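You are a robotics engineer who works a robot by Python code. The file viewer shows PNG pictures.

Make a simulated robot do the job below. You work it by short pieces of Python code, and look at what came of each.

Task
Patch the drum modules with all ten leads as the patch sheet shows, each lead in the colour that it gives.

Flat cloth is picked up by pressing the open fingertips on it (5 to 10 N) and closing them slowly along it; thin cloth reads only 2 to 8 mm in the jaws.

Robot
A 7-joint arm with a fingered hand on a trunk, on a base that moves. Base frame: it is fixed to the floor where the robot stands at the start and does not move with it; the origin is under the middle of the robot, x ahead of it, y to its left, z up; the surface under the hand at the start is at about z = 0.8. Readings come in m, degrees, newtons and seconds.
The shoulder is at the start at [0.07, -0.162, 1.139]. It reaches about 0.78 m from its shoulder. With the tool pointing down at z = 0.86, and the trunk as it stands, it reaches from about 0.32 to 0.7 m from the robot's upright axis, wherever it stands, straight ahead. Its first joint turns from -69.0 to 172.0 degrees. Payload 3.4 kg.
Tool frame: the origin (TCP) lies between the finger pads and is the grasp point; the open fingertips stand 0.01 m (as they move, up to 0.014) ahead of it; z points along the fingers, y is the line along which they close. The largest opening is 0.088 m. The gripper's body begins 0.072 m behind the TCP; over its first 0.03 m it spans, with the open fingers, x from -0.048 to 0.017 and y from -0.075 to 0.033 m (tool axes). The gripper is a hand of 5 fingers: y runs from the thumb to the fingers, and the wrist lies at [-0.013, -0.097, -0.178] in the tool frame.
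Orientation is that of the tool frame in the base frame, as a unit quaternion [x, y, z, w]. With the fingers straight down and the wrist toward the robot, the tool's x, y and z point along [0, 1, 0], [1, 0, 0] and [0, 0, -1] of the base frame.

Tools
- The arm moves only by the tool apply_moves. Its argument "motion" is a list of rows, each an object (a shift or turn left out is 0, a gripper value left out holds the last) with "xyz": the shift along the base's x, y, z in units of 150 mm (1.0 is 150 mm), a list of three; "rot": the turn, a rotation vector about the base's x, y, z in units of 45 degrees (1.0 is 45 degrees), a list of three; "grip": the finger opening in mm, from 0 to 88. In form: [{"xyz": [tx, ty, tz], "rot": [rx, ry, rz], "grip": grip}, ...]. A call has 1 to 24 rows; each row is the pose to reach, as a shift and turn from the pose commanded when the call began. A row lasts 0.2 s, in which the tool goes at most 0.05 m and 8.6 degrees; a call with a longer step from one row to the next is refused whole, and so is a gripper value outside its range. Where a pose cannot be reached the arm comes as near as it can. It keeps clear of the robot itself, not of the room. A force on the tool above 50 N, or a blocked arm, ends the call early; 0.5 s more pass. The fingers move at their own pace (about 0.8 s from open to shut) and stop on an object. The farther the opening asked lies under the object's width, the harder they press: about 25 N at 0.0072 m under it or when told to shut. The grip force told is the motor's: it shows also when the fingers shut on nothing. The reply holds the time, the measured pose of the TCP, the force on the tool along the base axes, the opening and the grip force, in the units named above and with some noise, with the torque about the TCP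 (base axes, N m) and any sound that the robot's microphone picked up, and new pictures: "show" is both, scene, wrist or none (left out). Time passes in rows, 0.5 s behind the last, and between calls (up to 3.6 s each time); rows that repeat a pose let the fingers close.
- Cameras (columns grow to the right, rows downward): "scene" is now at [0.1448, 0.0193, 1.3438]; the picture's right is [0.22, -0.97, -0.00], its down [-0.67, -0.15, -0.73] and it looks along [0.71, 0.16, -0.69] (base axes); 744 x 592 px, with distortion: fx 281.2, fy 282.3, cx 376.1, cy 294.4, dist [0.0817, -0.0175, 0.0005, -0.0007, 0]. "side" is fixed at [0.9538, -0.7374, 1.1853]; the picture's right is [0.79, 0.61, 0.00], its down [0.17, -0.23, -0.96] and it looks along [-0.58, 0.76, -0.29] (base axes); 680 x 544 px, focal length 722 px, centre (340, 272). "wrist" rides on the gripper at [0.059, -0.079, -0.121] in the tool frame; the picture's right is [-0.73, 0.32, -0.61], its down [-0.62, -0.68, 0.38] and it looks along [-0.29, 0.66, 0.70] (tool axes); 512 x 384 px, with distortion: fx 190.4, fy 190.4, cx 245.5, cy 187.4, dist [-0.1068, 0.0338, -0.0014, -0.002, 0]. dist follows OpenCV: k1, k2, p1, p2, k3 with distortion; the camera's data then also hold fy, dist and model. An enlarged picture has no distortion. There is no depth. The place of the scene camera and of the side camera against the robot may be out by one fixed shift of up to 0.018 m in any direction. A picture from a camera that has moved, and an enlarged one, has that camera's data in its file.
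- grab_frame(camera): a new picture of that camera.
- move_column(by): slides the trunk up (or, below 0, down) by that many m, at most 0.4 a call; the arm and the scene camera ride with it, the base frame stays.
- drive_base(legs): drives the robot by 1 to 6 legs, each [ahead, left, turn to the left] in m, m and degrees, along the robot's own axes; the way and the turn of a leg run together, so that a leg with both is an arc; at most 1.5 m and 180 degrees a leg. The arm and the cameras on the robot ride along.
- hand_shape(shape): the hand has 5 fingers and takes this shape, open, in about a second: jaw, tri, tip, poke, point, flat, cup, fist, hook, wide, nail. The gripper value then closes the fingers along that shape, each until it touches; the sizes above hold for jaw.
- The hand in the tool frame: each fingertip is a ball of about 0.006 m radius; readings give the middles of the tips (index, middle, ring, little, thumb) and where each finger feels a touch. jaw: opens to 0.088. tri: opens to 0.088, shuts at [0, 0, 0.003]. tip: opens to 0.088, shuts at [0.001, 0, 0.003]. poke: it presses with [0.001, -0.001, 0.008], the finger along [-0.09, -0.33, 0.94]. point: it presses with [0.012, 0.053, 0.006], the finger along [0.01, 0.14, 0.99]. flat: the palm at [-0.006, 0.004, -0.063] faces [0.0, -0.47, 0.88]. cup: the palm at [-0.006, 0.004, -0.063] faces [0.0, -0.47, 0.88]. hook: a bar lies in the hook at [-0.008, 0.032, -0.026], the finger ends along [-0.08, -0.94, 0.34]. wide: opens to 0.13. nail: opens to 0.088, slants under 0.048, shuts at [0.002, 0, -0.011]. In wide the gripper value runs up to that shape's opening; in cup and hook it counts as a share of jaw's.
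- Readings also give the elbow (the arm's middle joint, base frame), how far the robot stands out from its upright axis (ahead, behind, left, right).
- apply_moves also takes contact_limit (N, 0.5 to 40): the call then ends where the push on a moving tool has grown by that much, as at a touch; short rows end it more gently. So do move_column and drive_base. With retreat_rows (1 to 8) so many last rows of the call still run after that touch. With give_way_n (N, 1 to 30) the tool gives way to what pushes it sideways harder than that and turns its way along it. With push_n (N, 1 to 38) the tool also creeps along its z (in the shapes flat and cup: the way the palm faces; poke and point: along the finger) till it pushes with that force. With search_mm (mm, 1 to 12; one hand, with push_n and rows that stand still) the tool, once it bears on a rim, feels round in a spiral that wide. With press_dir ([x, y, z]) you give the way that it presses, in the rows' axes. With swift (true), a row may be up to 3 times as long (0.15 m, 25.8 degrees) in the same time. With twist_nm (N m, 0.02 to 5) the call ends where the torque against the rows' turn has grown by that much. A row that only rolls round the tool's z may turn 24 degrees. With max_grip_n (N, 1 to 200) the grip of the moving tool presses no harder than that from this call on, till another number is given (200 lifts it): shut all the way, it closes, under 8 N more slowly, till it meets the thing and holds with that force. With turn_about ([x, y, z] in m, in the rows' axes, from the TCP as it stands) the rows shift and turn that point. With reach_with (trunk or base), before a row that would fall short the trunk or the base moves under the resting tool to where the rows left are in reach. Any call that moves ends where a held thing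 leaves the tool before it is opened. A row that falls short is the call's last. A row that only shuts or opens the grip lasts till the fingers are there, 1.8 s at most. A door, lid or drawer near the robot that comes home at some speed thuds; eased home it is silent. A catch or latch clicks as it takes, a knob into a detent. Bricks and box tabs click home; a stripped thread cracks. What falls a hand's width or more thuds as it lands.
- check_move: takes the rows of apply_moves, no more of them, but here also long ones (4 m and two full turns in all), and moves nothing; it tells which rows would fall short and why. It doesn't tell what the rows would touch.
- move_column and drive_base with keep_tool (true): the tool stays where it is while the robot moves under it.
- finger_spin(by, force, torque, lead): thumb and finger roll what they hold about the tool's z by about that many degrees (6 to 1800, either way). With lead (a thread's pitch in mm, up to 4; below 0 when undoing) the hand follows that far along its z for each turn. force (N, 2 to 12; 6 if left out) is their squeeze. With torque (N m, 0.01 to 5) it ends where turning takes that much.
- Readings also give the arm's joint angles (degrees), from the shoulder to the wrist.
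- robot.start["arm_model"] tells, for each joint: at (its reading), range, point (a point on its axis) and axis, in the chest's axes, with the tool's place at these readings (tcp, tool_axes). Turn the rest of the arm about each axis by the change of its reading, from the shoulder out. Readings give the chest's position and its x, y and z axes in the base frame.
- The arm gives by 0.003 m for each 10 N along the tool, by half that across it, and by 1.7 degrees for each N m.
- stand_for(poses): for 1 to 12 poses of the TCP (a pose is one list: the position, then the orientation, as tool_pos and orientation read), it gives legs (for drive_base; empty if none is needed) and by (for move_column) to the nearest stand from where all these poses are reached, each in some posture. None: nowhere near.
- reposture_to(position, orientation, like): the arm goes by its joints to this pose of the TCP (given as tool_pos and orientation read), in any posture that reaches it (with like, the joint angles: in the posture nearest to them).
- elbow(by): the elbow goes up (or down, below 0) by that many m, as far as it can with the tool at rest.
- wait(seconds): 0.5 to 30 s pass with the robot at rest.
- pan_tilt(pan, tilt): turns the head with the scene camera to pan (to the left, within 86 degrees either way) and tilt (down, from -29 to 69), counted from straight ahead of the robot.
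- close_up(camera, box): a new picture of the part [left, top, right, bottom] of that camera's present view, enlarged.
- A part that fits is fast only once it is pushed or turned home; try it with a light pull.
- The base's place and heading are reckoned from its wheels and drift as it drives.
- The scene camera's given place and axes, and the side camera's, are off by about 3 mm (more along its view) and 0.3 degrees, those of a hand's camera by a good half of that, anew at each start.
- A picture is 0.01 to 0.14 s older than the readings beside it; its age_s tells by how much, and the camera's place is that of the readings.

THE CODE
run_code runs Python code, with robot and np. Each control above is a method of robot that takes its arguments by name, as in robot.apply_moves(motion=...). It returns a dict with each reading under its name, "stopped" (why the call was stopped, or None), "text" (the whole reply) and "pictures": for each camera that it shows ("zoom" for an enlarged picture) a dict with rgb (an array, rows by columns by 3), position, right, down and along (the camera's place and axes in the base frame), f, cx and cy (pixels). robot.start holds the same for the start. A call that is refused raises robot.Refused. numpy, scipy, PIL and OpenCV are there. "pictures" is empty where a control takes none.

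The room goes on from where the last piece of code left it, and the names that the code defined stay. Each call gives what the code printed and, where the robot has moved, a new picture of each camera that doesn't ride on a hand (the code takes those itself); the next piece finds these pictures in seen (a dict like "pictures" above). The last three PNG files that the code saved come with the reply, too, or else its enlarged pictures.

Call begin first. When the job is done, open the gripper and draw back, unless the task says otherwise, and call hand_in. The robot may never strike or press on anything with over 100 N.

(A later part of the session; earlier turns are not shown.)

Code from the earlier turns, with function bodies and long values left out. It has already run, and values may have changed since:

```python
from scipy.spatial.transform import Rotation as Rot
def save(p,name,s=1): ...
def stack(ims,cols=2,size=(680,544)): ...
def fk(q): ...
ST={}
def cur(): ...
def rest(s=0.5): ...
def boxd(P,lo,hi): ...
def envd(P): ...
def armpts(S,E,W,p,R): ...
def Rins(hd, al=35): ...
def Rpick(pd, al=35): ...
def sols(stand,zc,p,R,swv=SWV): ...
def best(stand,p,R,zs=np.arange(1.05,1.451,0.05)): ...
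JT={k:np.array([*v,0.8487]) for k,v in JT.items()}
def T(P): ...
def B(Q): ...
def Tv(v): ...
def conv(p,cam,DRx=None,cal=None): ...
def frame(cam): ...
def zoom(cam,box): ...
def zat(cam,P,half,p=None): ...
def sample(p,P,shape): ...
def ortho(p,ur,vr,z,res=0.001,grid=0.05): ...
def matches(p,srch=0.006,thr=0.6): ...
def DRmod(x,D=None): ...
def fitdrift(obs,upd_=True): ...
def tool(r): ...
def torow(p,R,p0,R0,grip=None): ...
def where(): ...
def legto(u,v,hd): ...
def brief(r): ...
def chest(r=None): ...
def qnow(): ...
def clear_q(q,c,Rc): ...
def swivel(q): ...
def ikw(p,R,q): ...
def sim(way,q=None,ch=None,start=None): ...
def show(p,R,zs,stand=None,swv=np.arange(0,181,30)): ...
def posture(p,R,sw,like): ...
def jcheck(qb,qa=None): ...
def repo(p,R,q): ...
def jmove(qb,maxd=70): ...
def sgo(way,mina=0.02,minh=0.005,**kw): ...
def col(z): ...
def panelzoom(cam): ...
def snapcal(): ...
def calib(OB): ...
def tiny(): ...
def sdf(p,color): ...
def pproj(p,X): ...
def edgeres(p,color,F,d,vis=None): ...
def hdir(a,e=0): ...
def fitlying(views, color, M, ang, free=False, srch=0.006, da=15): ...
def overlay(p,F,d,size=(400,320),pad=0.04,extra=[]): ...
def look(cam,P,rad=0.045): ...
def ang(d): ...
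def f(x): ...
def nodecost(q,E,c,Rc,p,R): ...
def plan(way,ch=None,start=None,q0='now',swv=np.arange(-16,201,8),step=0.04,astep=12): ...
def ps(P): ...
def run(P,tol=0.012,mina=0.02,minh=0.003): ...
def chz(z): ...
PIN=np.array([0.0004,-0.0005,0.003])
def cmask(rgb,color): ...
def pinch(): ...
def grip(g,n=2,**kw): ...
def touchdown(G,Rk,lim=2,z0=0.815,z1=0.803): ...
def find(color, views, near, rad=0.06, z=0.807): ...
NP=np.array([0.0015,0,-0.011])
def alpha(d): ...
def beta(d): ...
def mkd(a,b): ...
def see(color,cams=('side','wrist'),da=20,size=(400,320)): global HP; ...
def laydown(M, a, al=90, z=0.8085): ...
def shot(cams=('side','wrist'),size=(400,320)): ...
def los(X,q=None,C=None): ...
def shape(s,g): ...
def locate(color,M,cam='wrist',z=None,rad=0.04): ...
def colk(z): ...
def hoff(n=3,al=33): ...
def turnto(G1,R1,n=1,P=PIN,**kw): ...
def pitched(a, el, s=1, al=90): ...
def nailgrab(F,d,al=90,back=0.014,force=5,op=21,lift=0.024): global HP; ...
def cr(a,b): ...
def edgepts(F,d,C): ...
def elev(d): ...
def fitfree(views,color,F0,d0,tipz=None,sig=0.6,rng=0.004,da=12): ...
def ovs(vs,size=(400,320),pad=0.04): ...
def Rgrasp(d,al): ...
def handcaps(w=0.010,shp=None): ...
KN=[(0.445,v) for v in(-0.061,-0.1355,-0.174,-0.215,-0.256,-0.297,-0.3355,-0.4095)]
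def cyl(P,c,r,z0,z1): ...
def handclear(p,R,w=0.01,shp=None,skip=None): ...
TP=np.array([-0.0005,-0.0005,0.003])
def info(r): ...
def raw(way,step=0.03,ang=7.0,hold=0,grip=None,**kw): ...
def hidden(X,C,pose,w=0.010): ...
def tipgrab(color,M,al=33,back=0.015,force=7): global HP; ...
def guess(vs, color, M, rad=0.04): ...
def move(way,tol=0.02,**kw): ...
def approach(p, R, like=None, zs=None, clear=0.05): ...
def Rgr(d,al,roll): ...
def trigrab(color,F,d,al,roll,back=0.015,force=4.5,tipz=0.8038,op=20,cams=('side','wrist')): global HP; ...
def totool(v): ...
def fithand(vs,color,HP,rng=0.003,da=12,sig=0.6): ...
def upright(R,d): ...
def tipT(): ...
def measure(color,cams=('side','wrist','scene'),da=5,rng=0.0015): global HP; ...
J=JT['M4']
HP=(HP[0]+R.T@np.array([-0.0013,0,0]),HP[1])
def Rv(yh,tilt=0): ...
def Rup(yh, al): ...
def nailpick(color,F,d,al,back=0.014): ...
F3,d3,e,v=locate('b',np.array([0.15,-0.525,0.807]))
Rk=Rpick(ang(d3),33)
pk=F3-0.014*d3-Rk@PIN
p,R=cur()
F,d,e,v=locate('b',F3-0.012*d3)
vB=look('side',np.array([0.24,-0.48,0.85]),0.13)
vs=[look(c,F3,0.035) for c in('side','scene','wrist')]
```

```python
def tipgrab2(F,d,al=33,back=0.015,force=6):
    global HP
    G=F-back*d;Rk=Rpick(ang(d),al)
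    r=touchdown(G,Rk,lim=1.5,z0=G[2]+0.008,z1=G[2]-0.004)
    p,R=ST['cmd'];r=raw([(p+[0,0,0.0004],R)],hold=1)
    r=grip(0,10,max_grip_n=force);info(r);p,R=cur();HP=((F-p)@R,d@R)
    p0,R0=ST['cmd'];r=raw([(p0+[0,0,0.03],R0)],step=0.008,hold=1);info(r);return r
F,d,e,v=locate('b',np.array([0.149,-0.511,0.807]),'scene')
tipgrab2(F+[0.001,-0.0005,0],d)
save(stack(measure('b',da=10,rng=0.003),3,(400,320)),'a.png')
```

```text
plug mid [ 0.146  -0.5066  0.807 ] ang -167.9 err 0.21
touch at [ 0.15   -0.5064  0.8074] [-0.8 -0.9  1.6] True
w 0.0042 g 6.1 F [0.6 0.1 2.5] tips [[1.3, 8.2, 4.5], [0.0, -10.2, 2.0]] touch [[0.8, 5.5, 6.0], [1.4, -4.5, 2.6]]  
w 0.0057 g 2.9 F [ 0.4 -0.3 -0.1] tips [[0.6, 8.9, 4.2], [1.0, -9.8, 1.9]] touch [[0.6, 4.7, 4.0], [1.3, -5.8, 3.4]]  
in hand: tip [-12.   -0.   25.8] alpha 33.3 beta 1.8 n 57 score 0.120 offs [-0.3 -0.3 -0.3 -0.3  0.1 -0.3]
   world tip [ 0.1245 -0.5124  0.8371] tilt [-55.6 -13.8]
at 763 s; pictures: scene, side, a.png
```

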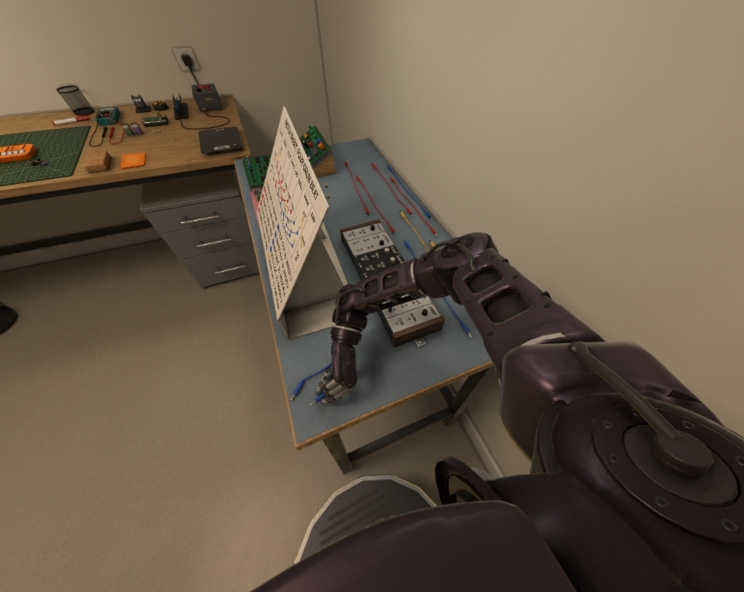

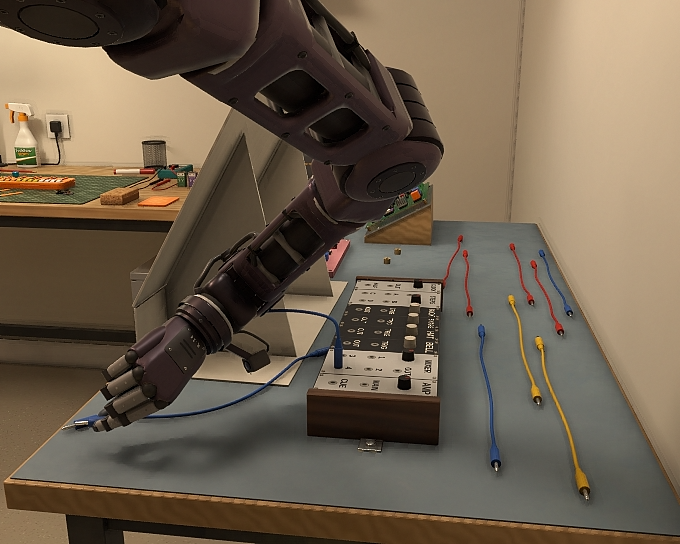

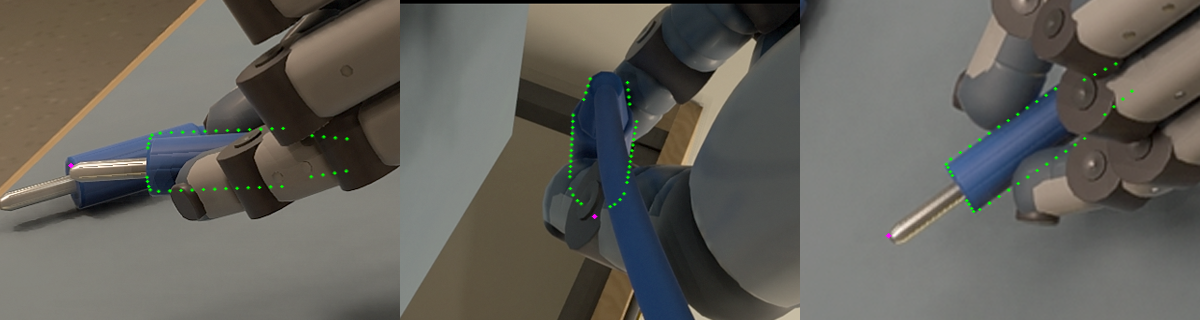

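```python
def at(G,R,P=PIN): return (np.array(G,float)-R@P,R)
def slerp(R0,R1,a): return Rot.from_rotvec(Rot.from_matrix(R1@R0.T).as_rotvec()*a).as_matrix()@R0
p,R0=ST['cmd']
sgo([at([0.20,-0.49,0.87],R0)],step=0.015,quiet=True)
col(1.36);info(ST['r']);print(pinch())
way=[at([0.30,-0.47,1.06],pitched(170,40,1,33)),at([0.37,-0.42,1.08],Rup(180,33)),at([0.38,-0.33,1.06],Rup(120,33)),at([0.365,-0.28,0.98],Rup(90,33))]
P=plan(way);print(ps(P))
if P['ok']: print(np.degrees(P['qs']).round(0))
tiny()
```

```text
w 0.0058 g 3.6 F [ 0.1  0.3 -0.8] tips [[0.6, 8.9, 4.2], [1.0, -9.8, 1.9]] touch [[1.3, 4.7, 3.5], [0.8, -5.1, 3.1]]  
[ 0.1999 -0.4912  0.9862]
{'ok': True, 'cost': 14.6, 'arm': 0.072, 'hand': 0.042, 'self': 0.158, 'marg': 0, 'jump': 14, 'q0': array([  81.,   39., -125.,   84.,  -30.,   72.,   -7.]), 'q1': array([  74.,   53., -117.,   72.,  -12.,   10.,  144.])}
[[  81.   39. -125.   84.  -30.   72.   -7.]
 [  88.   43. -127.   90.  -35.   69.    7.]
 [  94.   46. -129.   95.  -40.   69.   21.]
 [ 100.   48. -131.   98.  -44.   70.   34.]
 [  99.   47. -130.   94.  -41.   72.   42.]
 [  98.   47. -129.   90.  -39.   75.   50.]
 [  97.   47. -128.   86.  -36.   77.   58.]
 [  95.   47. -127.   81.  -34.   79.   67.]
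 [  94.   47. -126.   77.  -33.   80.   76.]
 [  98.   44. -136.   73.  -24.   79.   80.]
 [  96.   45. -135.   69.  -23.   81.   89.]
 [  99.   42. -143.   65.  -15.   80.   94.]
 [  94.   47. -133.   63.  -19.   78.  102.]
 [  89.   51. -123.   63.  -23.   74.  111.]
 [  88.   53. -123.   63.  -21.   68.  116.]
 [  88.   55. -123.   65.  -19.   60.  121.]
 [  89.   57. -123.   68.  -18.   52.  126.]
 [  89.   58. -124.   71.  -17.   43.  132.]
 [  84.   58. -121.   72.  -16.   32.  136.]
 [  79.   56. -119.   73.  -14.   21.  140.]
 [  74.   53. -117.   72.  -12.   10.  144.]]
at 766 s; pictures: scene, side, t.png
```

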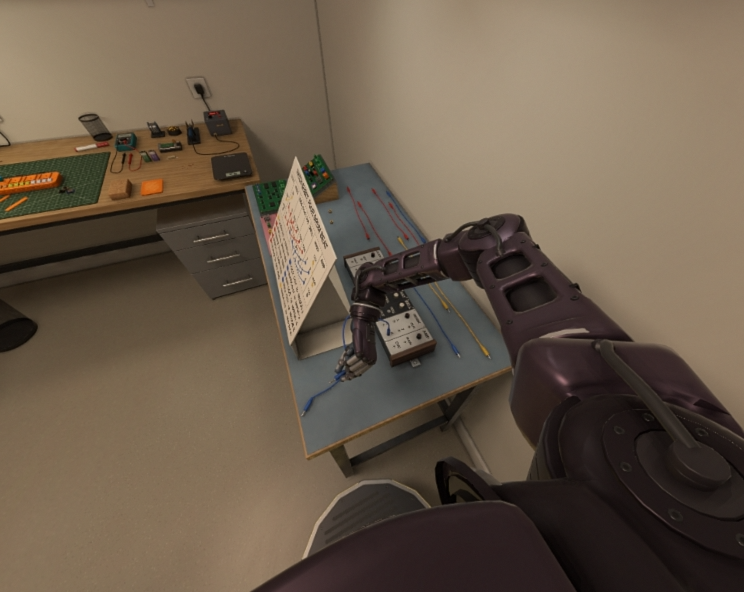

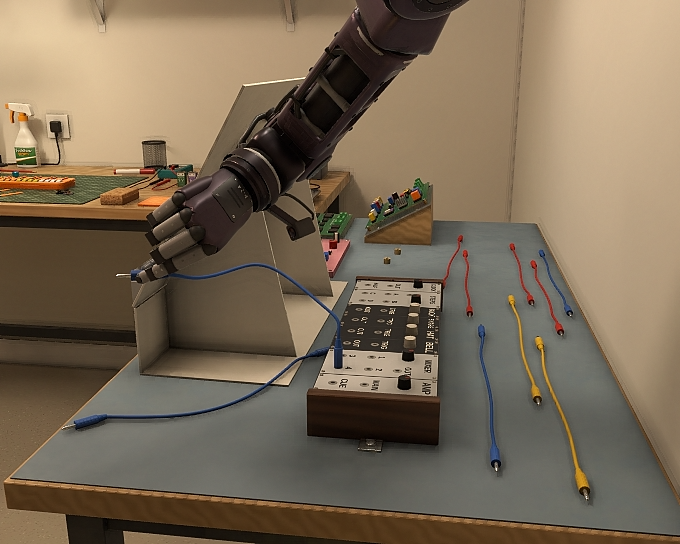

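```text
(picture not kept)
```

```python
def blend(Gs,q1,R1,P=PIN,fr=None):
    # pinch positions Gs with orientations taken from a joint blend
    c,Rc=chest();q0=qnow();n=len(Gs);way=[];fr=fr or [(i+1)/n for i in range(n)]
    for G,a in zip(Gs,fr):
        R=R1 if a>=1 else Rc@fk(q0+(np.radians(q1)-q0)*a)[1];way.append(at(G,R,P))
    return way
way=blend([[0.26,-0.48,1.04],[0.33,-0.44,1.08],[0.37,-0.39,1.09],[0.38,-0.33,1.06],[0.365,-0.28,0.99]],[74,53,-117,72,-12,10,144],Rup(90,33),fr=[0.15,0.4,0.65,0.88,1])
P=plan(way);print(ps(P))
r=move(way[:3]);info(r)
save(look('side',np.array([0.34,-0.40,1.0]),0.17),'a.png')
```

```text
{'ok': True, 'cost': 4.8, 'arm': 0.071, 'hand': 0.056, 'self': 0.157, 'marg': 8, 'jump': 14, 'q0': array([  78.,   40., -124.,   81.,  -25.,   73.,  -11.]), 'q1': array([  76.,   54., -118.,   74.,  -16.,   10.,  149.])}
t=770 tcp [ 0.3708 -0.3902  1.0929] F [-0.2 -0.3 -0.2] w 0.0045 g 3.1 elb [ 0.575 -0.629  1.36 ] q [99, 68, -124, 92, -32, 46, 105] 
w 0.0045 g 3.1 F [-0.2 -0.3 -0.2] tips [[1.5, 8.6, 4.4], [0.6, -11.1, 3.0]] touch [[1.1, 3.5, 4.1], [0.6, -6.4, 2.5]]
at 770 s; pictures: scene, side, a.png
```

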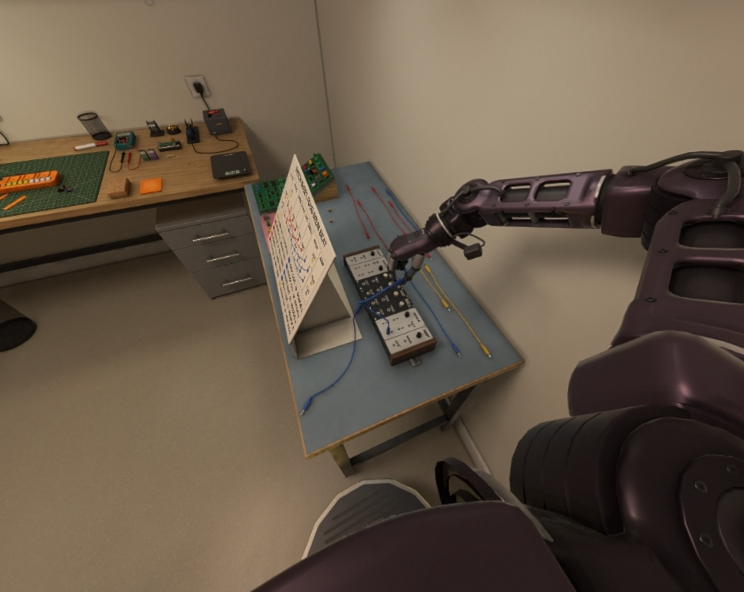

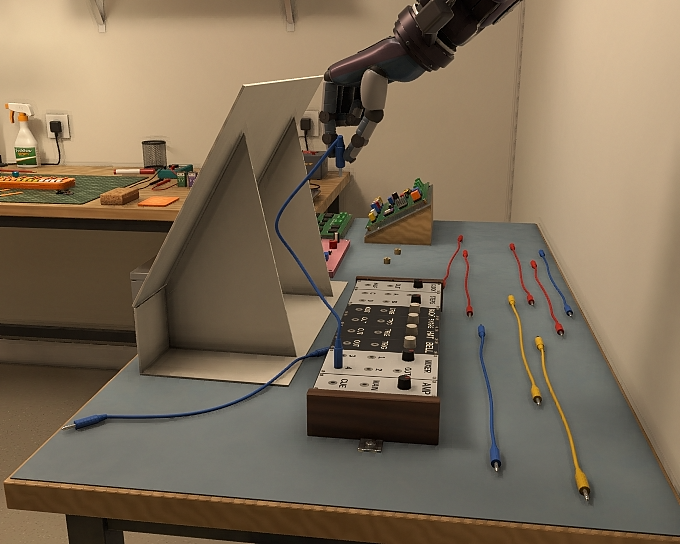

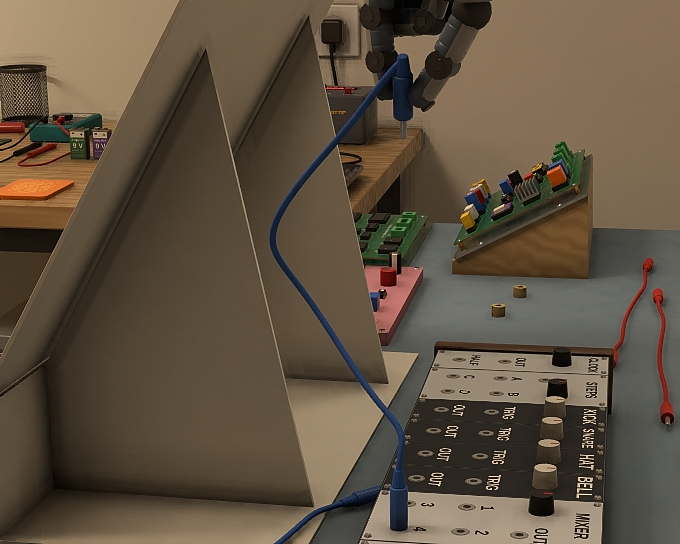

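```python
ims=measure('b',cams=('side','wrist'),da=8,rng=0.002);V1=ST['vs']
r=move(way[3:]);info(r)
J=JT['H_O'];R=upright(Rup(85,33),HP[1])
colk(1.30)
move([(J+[0,0,0.04]-R@tipT(),R)])
sgo([(J+[0,0,0.012]-R@tipT(),R)],step=0.01,hold=2)
ims+=measure('b',da=6,rng=0.002)
print(los(J))
save(stack(ims,3,(400,320)),'a.png')
```

```text
in hand: tip [-12.3   1.   26. ] alpha 33.3 beta 3.3 n 58 score 0.142 offs [ 0.9  0.5  0.2 -3. ]
   world tip [ 0.3683 -0.38    1.066 ] tilt [-2.9 27.4]
clock: 771.5
tool_pos: [0.4608, -0.1067, 1.0448]
orientation: [-0.517, 0.831, -0.062, -0.196]
force: [-0.3, -0.8, 0.3]
wrist_torque: [-0.02, 0.01, -0.01]
grip_width: 0.0
grasp_force: 5.1
shape: tip
fingertips: [[0.0012, 0.0042, 0.0035], [-0.0083, -0.0033, -0.0403], [-0.02, -0.006, -0.0476], [-0.0314, -0.0066, -0.0522], [-0.0004, -0.0066, 0.0029]]
joint angles: [90.4, 61.7, -123.9, 84.7, -25.0, 26.6, 130.5]
elbow: [0.7599, -0.2324, 1.3363]
trunk travel left (down, up): [-0.836, 0.104]
robot x, y, heading: [0.5392, -0.6643, 123.9]
stands out: [0.561, 0.261, 0.261, 0.494]
chest position: [0.5445, -0.6668, 1.3498]
chest axes: [[-0.5567, 0.8307, 0.0008], [-0.8307, -0.5567, 0.0022], [0.0023, 0.0006, 1.0]]
head pan, tilt: [-24.9, 52.1]
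heard: thud
stopped: the held thing left the tool; the commanded pose is now the measured one
planned [  83.   58. -122.   80.  -22.   14.  148.] [ 0.3718 -0.296   1.0157]
Traceback (most recent call last):
  File "code115", line 2, in <module>
    r=move(way[3:]);info(r)
  File "code75", line 5, in move
    return run(P,tol=tol)
  File "code29", line 49, in run
    print(r['text']);print('planned',np.degrees(qs[j]).round(0),p);raise RuntimeError('hop failed')
                                                                   ^^^^^^^^^^^^^^^^^^^^^^^^^^^^^^^^
RuntimeError: hop failed
at 772 s; pictures: scene, side, 1013_zoom.png, 1015_zoom.png
```

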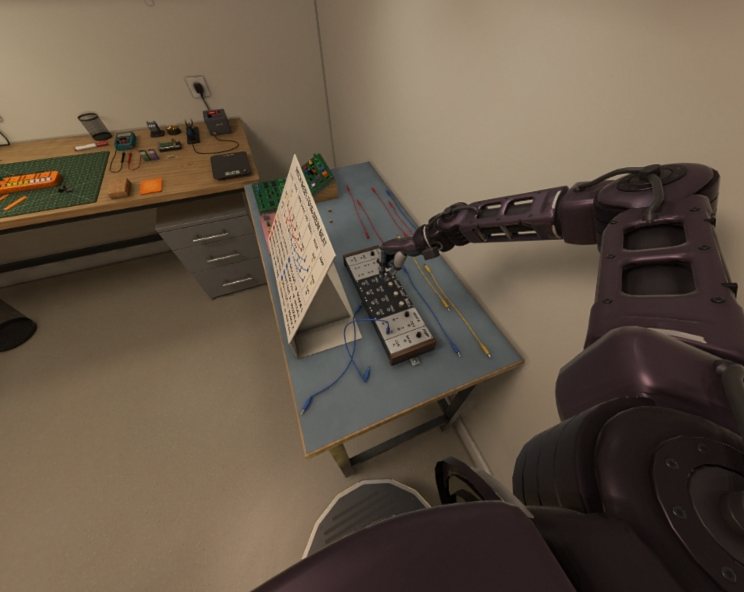

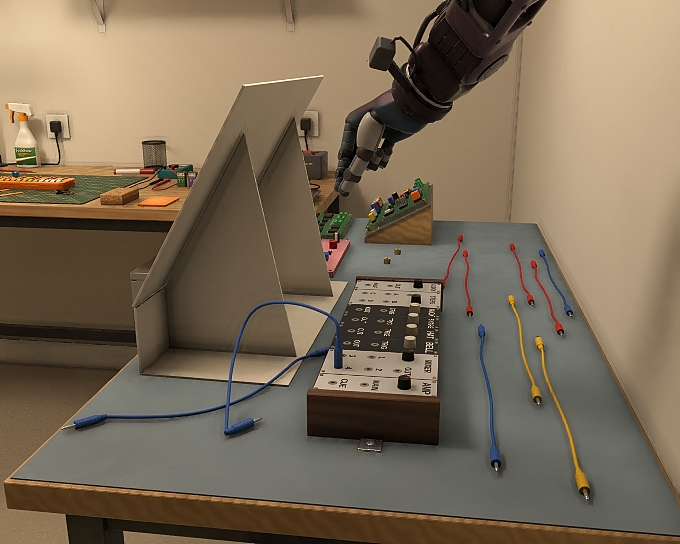

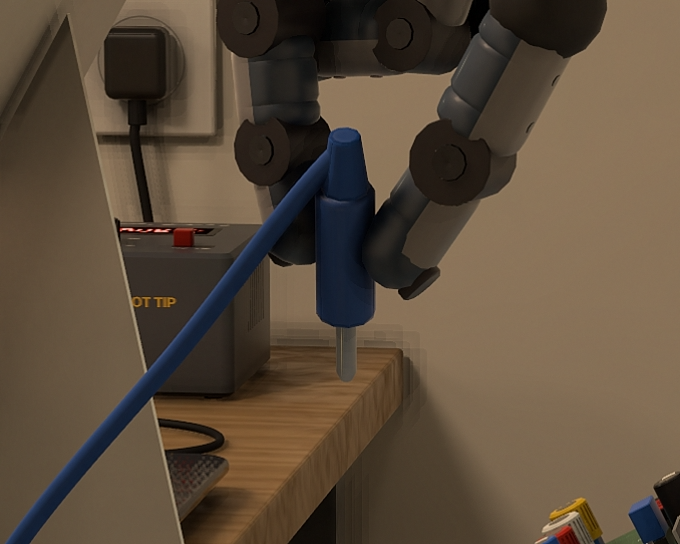

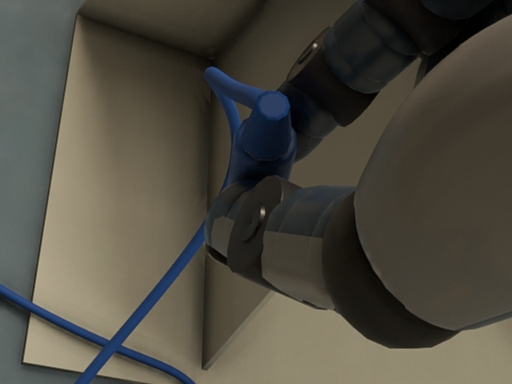

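```python
vs=[look(c,np.array([0.265,-0.45,0.812]),0.05) for c in('side','scene')]
F,d=guess(vs,'b',np.array([0.265,-0.45,0.812]))
if d[0]<0: F,d=F-0.026*d,-d
F3,d3=fitfree(vs,'b',F,d)
save(stack(ovs(vs,(500,400),0.05),2,(500,400)),'a.png')
```

```text
tip [ 0.2893 -0.4221  0.8074] ang 51.7 el 0.1 n 80 score 0.052 offs [-0.1 -0.   0.1 -0. ]
at 772 s; pictures: a.png
```

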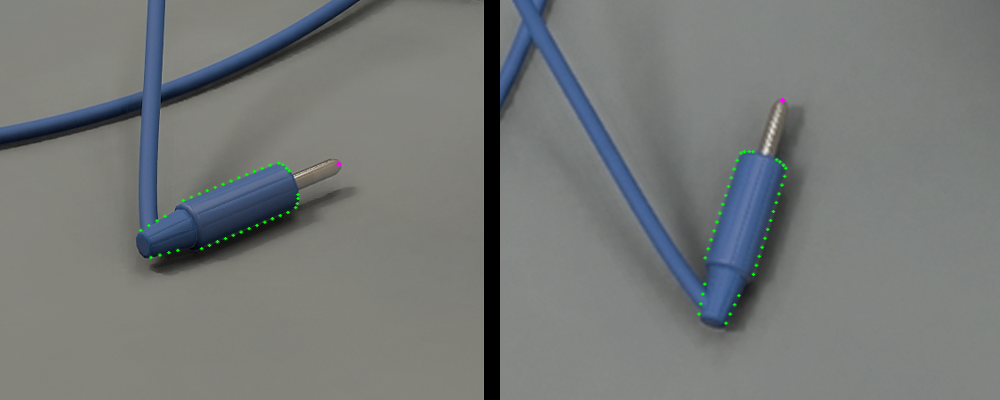

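```python
shape('nail',24)
Rk=Rpick(28,90);G=F3-0.008*d3
show(G-Rk@NP,Rk,[1.35],swv=np.arange(0,141,20))
move([at([0.40,-0.45,1.02],Rk,NP),at(G+[0.05,-0.03,0.10],Rk,NP)])
sgo([at(G+[0.015,-0.005,0.035],Rk,NP)],step=0.015,hold=1)
F,d,e,v=locate('b',G)
save(stack([overlay(v,F,d,(500,400),0.05),look('side',G+[0,0,0.04],0.1)],2,(500,400)),'a.png')
```

```text
z 1.35 sw   0 [ -5.  -1.  10.  87.  26. -53. -46.] cl 0.024 self 0.021 m 21
 z 1.35 sw   0 [  -5.   -1.   10.   87. -154.   53.  134.] cl 0.024 self 0.021 m 9
 z 1.35 sw  20 [ -6.  12.  -6.  87.  28. -46. -28.] cl 0.024 self 0.054 m 34
 z 1.35 sw  20 [  -6.   12.   -6.   87. -152.   46.  152.] cl 0.024 self 0.054 m 11
 z 1.35 sw  40 [ -3.  24. -22.  87.  27. -39.  -9.] cl 0.024 self 0.086 m 41
 z 1.35 sw  60 [  5.  35. -41.  87.  22. -33.  14.] cl 0.024 self 0.112 m 47
 z 1.35 sw  80 [ 18.  42. -65.  87.  12. -29.  42.] cl 0.024 self 0.131 m 52
 z 1.35 sw 100 [ 35.  45. -92.  87.  -3. -27.  73.] cl 0.024 self 0.141 m 53
 z 1.35 sw 120 [  52.   41. -119.   87.  -16.  -30.  104.] cl 0.024 self 0.143 m 27
Traceback (most recent call last):
  File "code117", line 4, in <module>
    move([at([0.40,-0.45,1.02],Rk,NP),at(G+[0.05,-0.03,0.10],Rk,NP)])
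    ~~~~^^^^^^^^^^^^^^^^^^^^^^^^^^^^^^^^^^^^^^^^^^^^^^^^^^^^^^^^^^^^^
  File "code75", line 4, in move
    if not P['ok'] or P['jump']>50 or P['marg']<1: raise RuntimeError('no plan %s'%ps(P))
                                                   ^^^^^^^^^^^^^^^^^^^^^^^^^^^^^^^^^^^^^^
RuntimeError: no plan {'ok': True, 'cost': 25.2, 'arm': 0.066, 'hand': 0.085, 'self': 0.065, 'marg': 1, 'jump': 63, 'q0': array([ 54.,  70., -75.,  95., -75.,  34., 164.]), 'q1': array([ -13.,   14.,    7.,  112., -148.,   67.,  152.])}
at 775 s; pictures: scene, side
```

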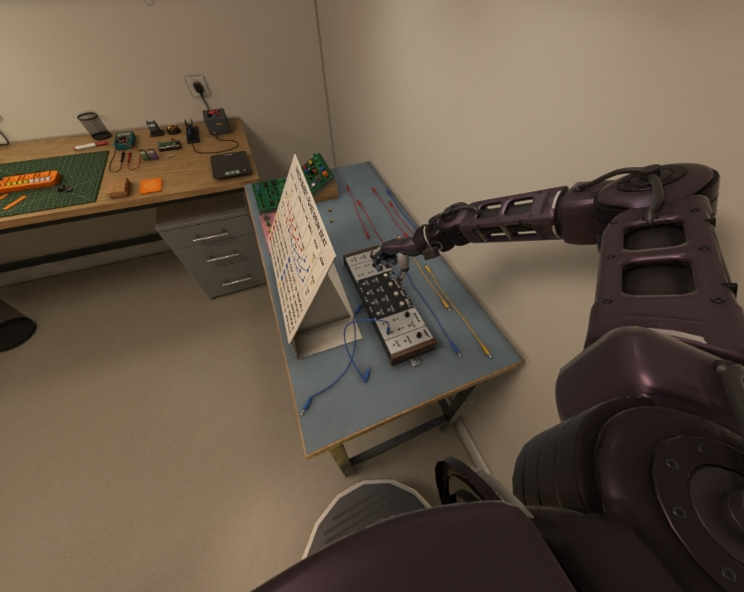

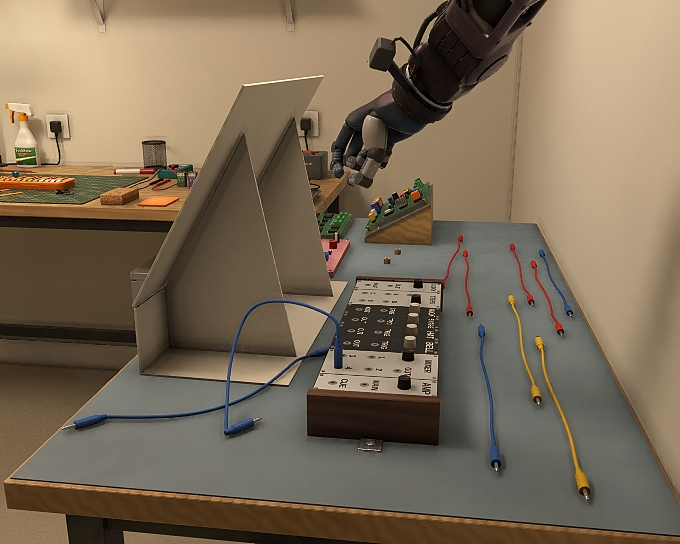

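```python
approach(*at([0.37,-0.49,0.97],Rk,NP),like=[35,55,-85,100,-3,-35,73])
sgo([at(G+[0.04,-0.03,0.08],Rk,NP),at(G+[0.015,-0.005,0.035],Rk,NP)],step=0.015,hold=1)
F,d,e,v=locate('b',G)
save(stack([overlay(v,F,d,(500,400),0.05),look('side',G+[0,0,0.04],0.1)],2,(500,400)),'a.png')
```

```text
t=779 tcp [ 0.3712 -0.4892  0.9598] F [0.5 1.  0.9] w 0.0238 g 0.0 elb [ 0.594 -0.716  1.274] q [28, 78, -72, 124, 22, -33, 50] 
t=782 tcp [ 0.2904 -0.4442  0.8303] F [-0.1 -0.7 -0.2] w 0.0238 g 0.2 elb [ 0.516 -0.668  1.152] q [24, 50, -73, 96, 12, -32, 49] 
plug mid [ 0.2747 -0.4422  0.8073] ang 52.1 err 0.25
at 782 s; pictures: scene, side, a.png
```

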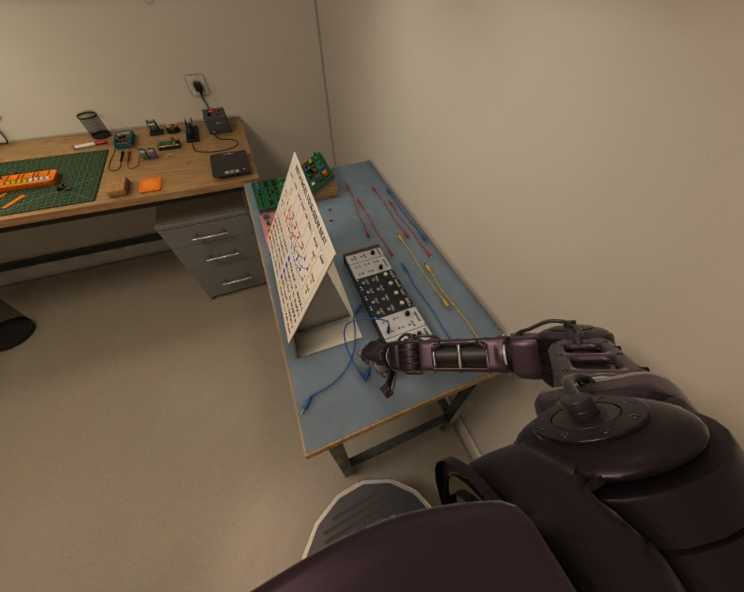

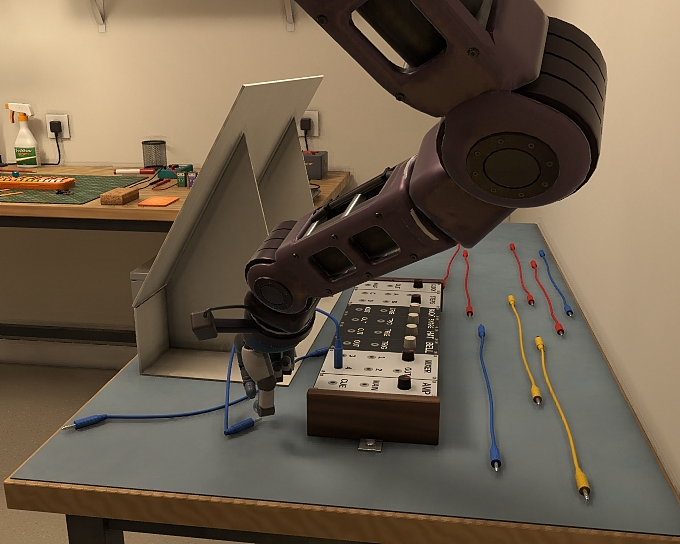

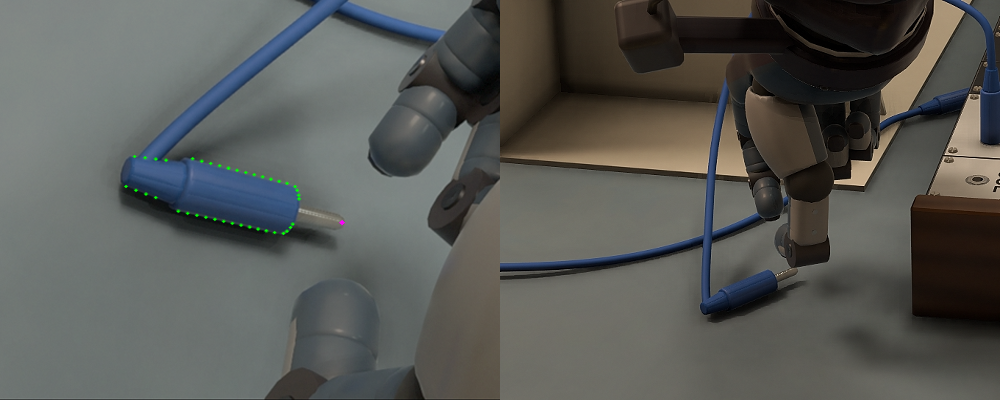

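```python
G=F-0.010*d;d_=hdir(30)
nailgrab(G+0.010*d_,d_,90,back=0.010,op=24,lift=0.016)
save(stack(shot(),2,(400,320)),'b.png')
way=[at([0.29,-0.50,0.835],Rpick(10,90),NP),at([0.36,-0.535,0.84],Rpick(-15,90),NP),at([0.43,-0.535,0.84],Rpick(-25,90),NP),at([0.49,-0.52,0.84],Rpick(-25,90),NP)]
r=sgo(way,step=0.015,ang=4);info(r)
laydown([0.49,-0.52],-25,90)
F3,d3,e,v=locate('b',np.array([0.49,-0.52,0.807]))
save(stack([overlay(v,F3,d3,(500,400),0.05),look('side',np.array([0.43,-0.47,0.85]),0.12)],2,(500,400)),'a.png')
```

```text
touch [ 0.2747 -0.4409  0.8098] True
w 0.0018 g 4.8 F [-0.1 -0.2  0.5] tips [[2.8, 3.1, -10.7], [1.9, -14.4, -11.1]] touch [[2.7, 0.1, -9.0], [2.9, -10.0, -10.8]]  
t=795 tcp [ 0.493  -0.5207  0.8291] F [-0.1 -0.1 -0. ] w 0.0018 g 4.8 elb [ 0.568 -0.775  1.185] q [-10, 62, -42, 101, -6, -46, 97] 
w 0.0018 g 4.8 F [-0.1 -0.1 -0. ] tips [[8.0, 1.9, -11.6], [0.2, -13.5, -11.0]] touch [[6.5, -0.3, -10.3], [3.0, -10.7, -10.9]]  
t=801 tcp [ 0.4935 -0.5203  0.8497] F [ 0.2  0.8 -0.2] w 0.0226 g 0.0 elb [ 0.576 -0.775  1.203] q [-12, 65, -40, 106, -4, -48, 97] 
plug mid [ 0.4855 -0.5214  0.807 ] ang -23.3 err 0.20
at 801 s; pictures: scene, side, b.png, a.png
```

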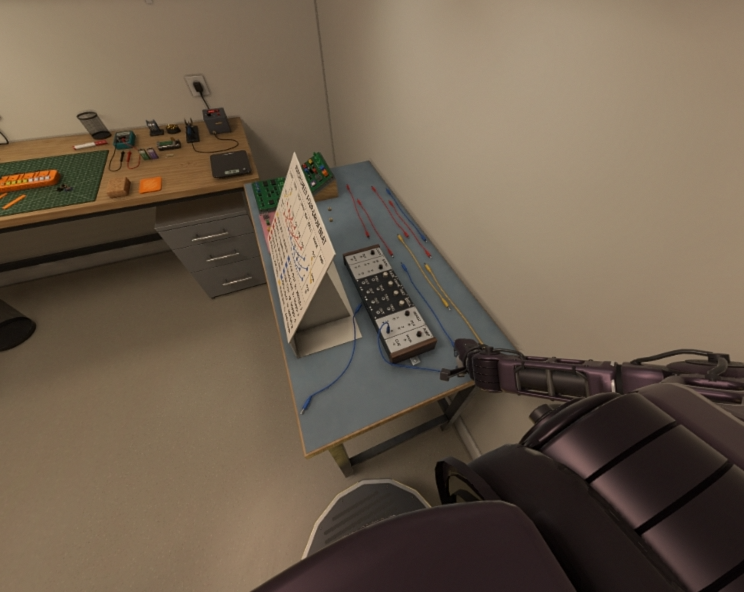

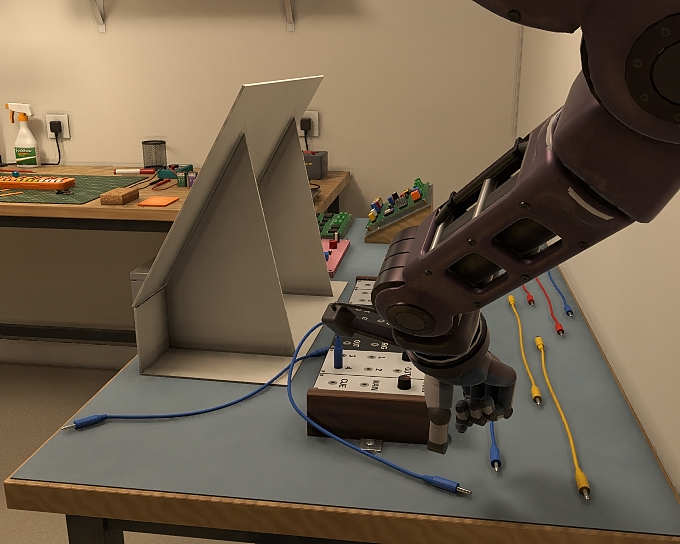

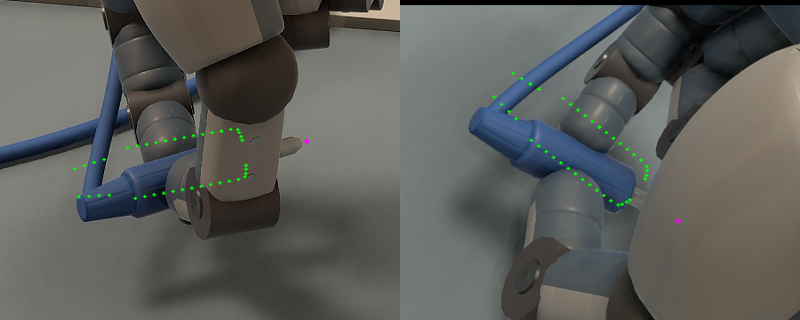

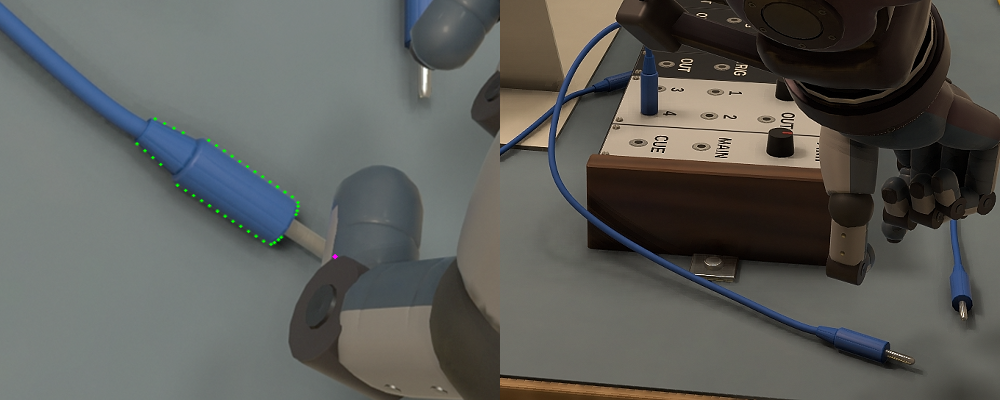

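```python
def flatgrab(F,d,al=91,roll=3,back=0.014,force=4.5,op=20,lift=0.015,push=3):
    global HP
    d=hdir(ang(d));Rk=Rgr(d,al,roll);G=F-back*d;z=G[2]
    G[2]=z+0.025;sgo([(G-Rk@TP,Rk)],quiet=True,grip=op,minh=-0.003)
    G[2]=z+0.008;sgo([(G-Rk@TP,Rk)],step=0.01,quiet=True,minh=-0.003,hold=1)
    G[2]=z-0.005;r=raw([(G-Rk@TP,Rk)],step=0.001,contact_limit=2);print('touch',(cur()[0]+Rk@TP).round(4),bool(r['stopped']));info(r)
    r=grip(0,10,max_grip_n=force,push_n=push,press_dir=[0,0,-1]);info(r)
    p,R=cur();HP=((F-p)@R,d@R);print('plug axis in tool',((F-back*d-p)@R*1e3).round(1))
    r=raw([(p+[0,0,lift],R)],step=0.004,hold=2);info(r);return r
shape('tri',20)
flatgrab(F3,d3)
ims=measure('b',cams=('side','wrist'),da=8,rng=0.002)
for i in range(3): info(rest(2))
save(stack(ims,2,(500,400)),'a.png')
```

```text
touch [ 0.4831 -0.5216  0.8113] True
w 0.0194 g 0.1 F [-0.  -0.6  0.9] tips [[6.6, 15.5, 3.8], [-7.2, 15.9, 3.4], [-0.3, -17.0, 2.7]] touch [None, None, [3.5, -18.6, 9.6]]  stopped in row 7: the force on the tool changed by as much as was asked; the commanded pose now lies on the row's line, as far along as the tool got
w 0.0028 g 4.5 F [0.3 0.4 3.3] tips [[6.8, 7.8, 3.4], [-7.1, 8.3, 4.2], [0.6, -10.5, 3.2]] touch [[7.3, 4.0, 5.4], [-6.7, 4.5, 4.3], [0.5, -6.5, 3.5]]  
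plug axis in tool [-1.   0.9  7.4]
w 0.0000 g 4.5 F [-0.  -0.4 -0.1] tips [[7.1, 2.5, 2.8], [-7.3, 2.9, 2.7], [-0.2, -5.0, 2.1]] touch [None, None, None]  stopped in row 6: the held thing left the tool; the commanded pose is now the measured one
Traceback (most recent call last):
  File "code120", line 11, in <module>
    flatgrab(F3,d3)
    ~~~~~~~~^^^^^^^
  File "code120", line 9, in flatgrab
    r=raw([(p+[0,0,lift],R)],step=0.004,hold=2);info(r);return r
  File "code63", line 7, in raw
    if r['stopped'] and 'left the tool' in r['stopped']: info(r);raise RuntimeError('held thing left')
                                                                 ^^^^^^^^^^^^^^^^^^^^^^^^^^^^^^^^^^^^^
RuntimeError: held thing left
at 813 s; pictures: scene, side
```

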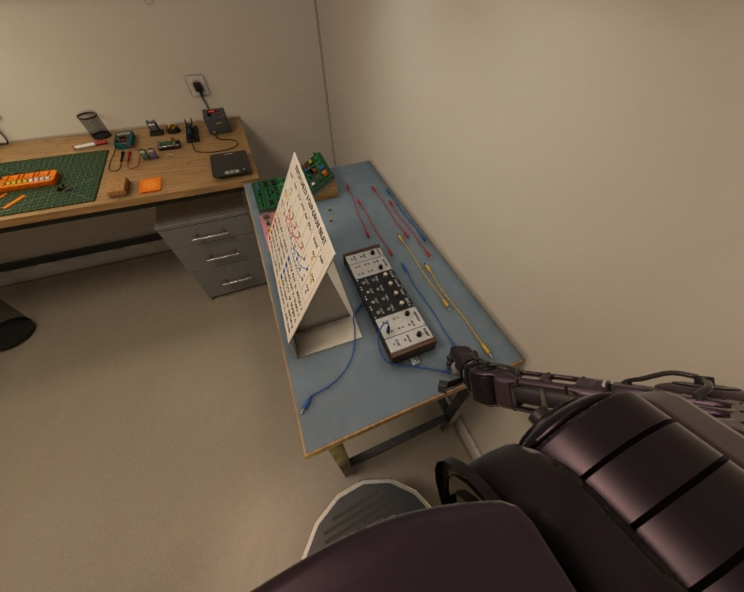

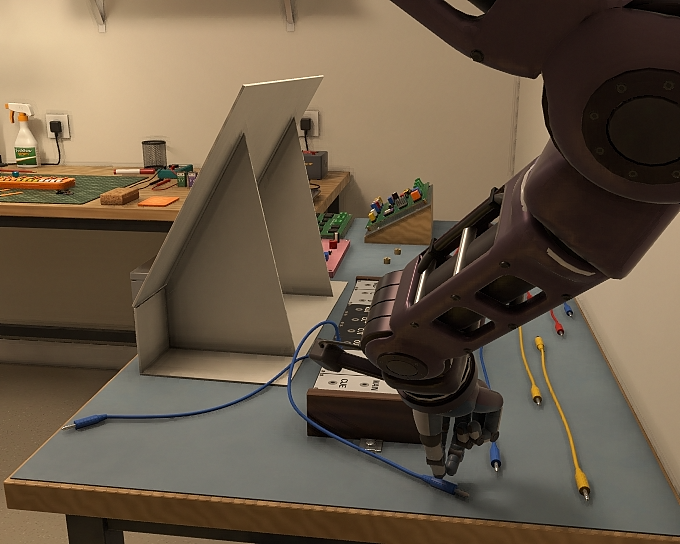

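```python
p,R=cur();raw([(p+[0,0,0.03],R)],grip=20,step=0.01)
for G,Rr,P_ in [([0.445,-0.60,0.80],Rpick(-45,90),NP)]+[([u,-0.587,0.78],Rup(yh,18),TP) for u in(0.43,0.56) for yh in(0,25,50)]:
    b=best(where(),np.array(G)-Rr@P_,Rr,np.array([1.25,1.31,1.37,1.44]));print(G,round(ang(Rr[:,1])),b)
vA=look('scene',np.array([0.45,-0.53,0.80]),0.12);vB=look('side',np.array([0.45,-0.53,0.80]),0.12)
save(stack([ortho(vA,(0.33,0.57),(-0.65,-0.41),0.802,0.0004),ortho(vB,(0.33,0.57),(-0.65,-0.41),0.802,0.0004)],2,(600,600)),'a.png')
```

```text
[0.445, -0.6, 0.8] 45 (np.float64(1.09), np.float64(1.44), np.int64(140), array([ 15.,  44., -98.,  74., -15., -60., 152.]), np.float64(0.044), 20)
[0.43, -0.587, 0.78] 0 (np.float64(1.11), np.float64(1.44), np.int64(40), array([-16.,  15., -17.,  67., 140.,  56., -35.]), np.float64(0.045), 24)
[0.43, -0.587, 0.78] 25 (np.float64(1.01), np.float64(1.25), np.int64(60), array([-42.,  23.,   0., 124., -22., -62., 100.]), np.float64(0.04), 19)
[0.43, -0.587, 0.78] 50 (np.float64(0.82), np.float64(1.25), np.int64(60), array([-44.,  11.,  18., 122.,  10., -42.,  46.]), np.float64(0.033), 22)
[0.56, -0.587, 0.78] 0 (np.float64(1.11), np.float64(1.44), np.int64(80), array([-14.,  27., -15.,  56., -30., -40., 145.]), np.float64(0.045), 27)
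[0.56, -0.587, 0.78] 25 (np.float64(1.01), np.float64(1.25), np.int64(60), array([-39.,  16.,  30., 111.,   8., -47.,  64.]), np.float64(0.04), 27)
[0.56, -0.587, 0.78] 50 (np.float64(0.82), np.float64(1.25), np.int64(40), array([-27.,   7.,  50., 104.,  44., -54.,  -2.]), np.float64(0.033), 27)
at 814 s; pictures: scene, side, a.png
```

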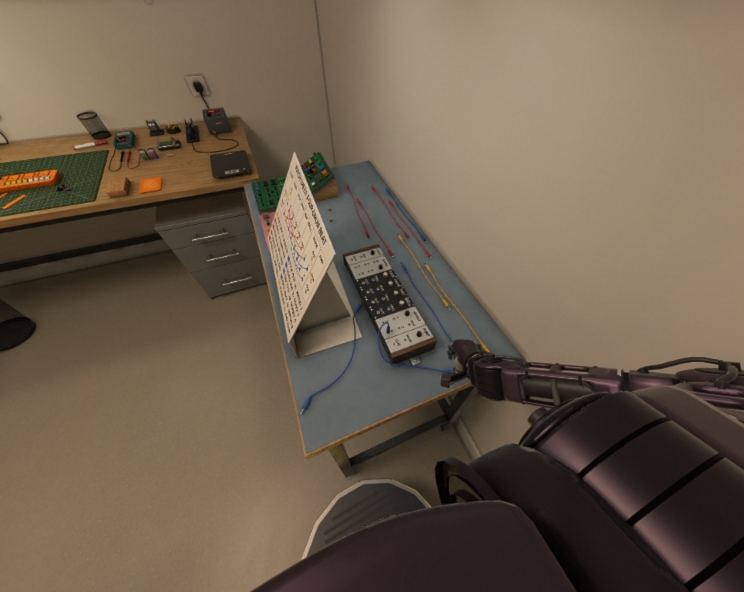

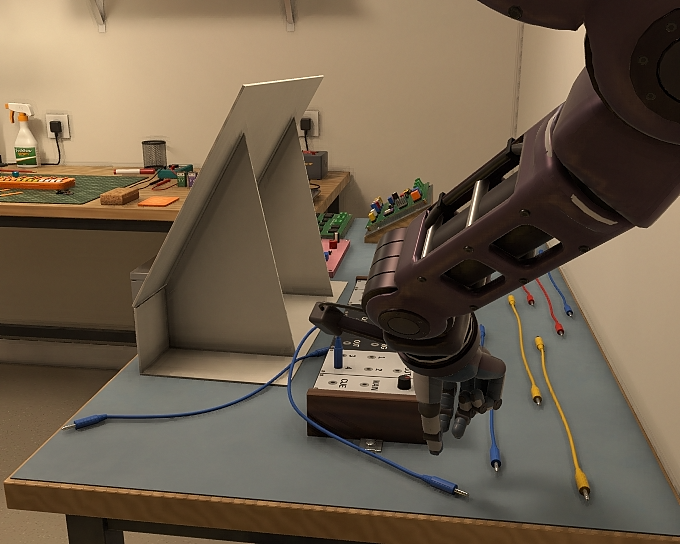

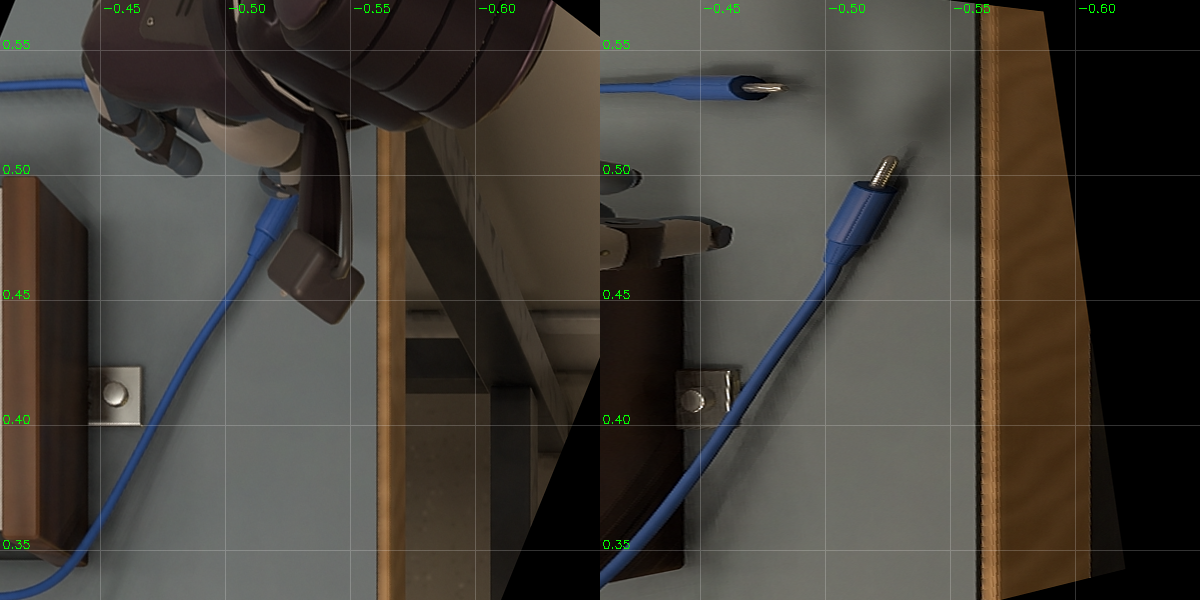

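```python
print(KN)
shape('nail',21)
F3,d3,e,v=locate('b',np.array([0.485,-0.52,0.807]))
nailpick('b',F3,d3,90,back=0.015)
R=Rpick(-10,90)
sgo([at([0.50,-0.51,0.885],R,NP),at([0.535,-0.44,0.90],R,NP),at([0.54,-0.375,0.89],Rpick(0,90),NP),at([0.525,-0.375,0.845],pitched(0,25),NP)],step=0.015,ang=4,hold=1)
info(ST['r'])
save(stack([look('side',np.array([0.44,-0.39,0.86]),0.12),look('scene',np.array([0.44,-0.39,0.86]),0.12),frame('wrist')],3,(450,360)),'a.png')
```

```text
[(0.445, -0.061), (0.445, -0.1355), (0.445, -0.174), (0.445, -0.215), (0.445, -0.256), (0.445, -0.297), (0.445, -0.3355), (0.445, -0.4095)]
plug mid [ 0.4845 -0.5238  0.807 ] ang -29.0 err 0.17
plug mid [ 0.4853 -0.5231  0.807 ] ang -28.7 err 0.27
touch [ 0.4835 -0.5203  0.8094] True
w 0.0044 g 5.1 F [ 0.5 -0.4  0.5] tips [[3.0, 5.7, -10.8], [1.6, -12.3, -11.8]] touch [[4.0, 1.7, -10.2], [2.4, -7.0, -11.4]]  
t=831 tcp [ 0.5236 -0.3749  0.8326] F [-0.2  0.4 -0.5] w 0.0046 g 4.7 elb [ 0.508 -0.654  1.154] q [25, 47, -44, 35, 132, -38, -56] 
w 0.0046 g 4.7 F [-0.2  0.4 -0.5] tips [[3.0, 5.7, -10.8], [1.6, -12.3, -11.8]] touch [[3.0, 2.2, -9.8], [1.9, -6.6, -10.6]]
at 831 s; pictures: scene, side, a.png
```

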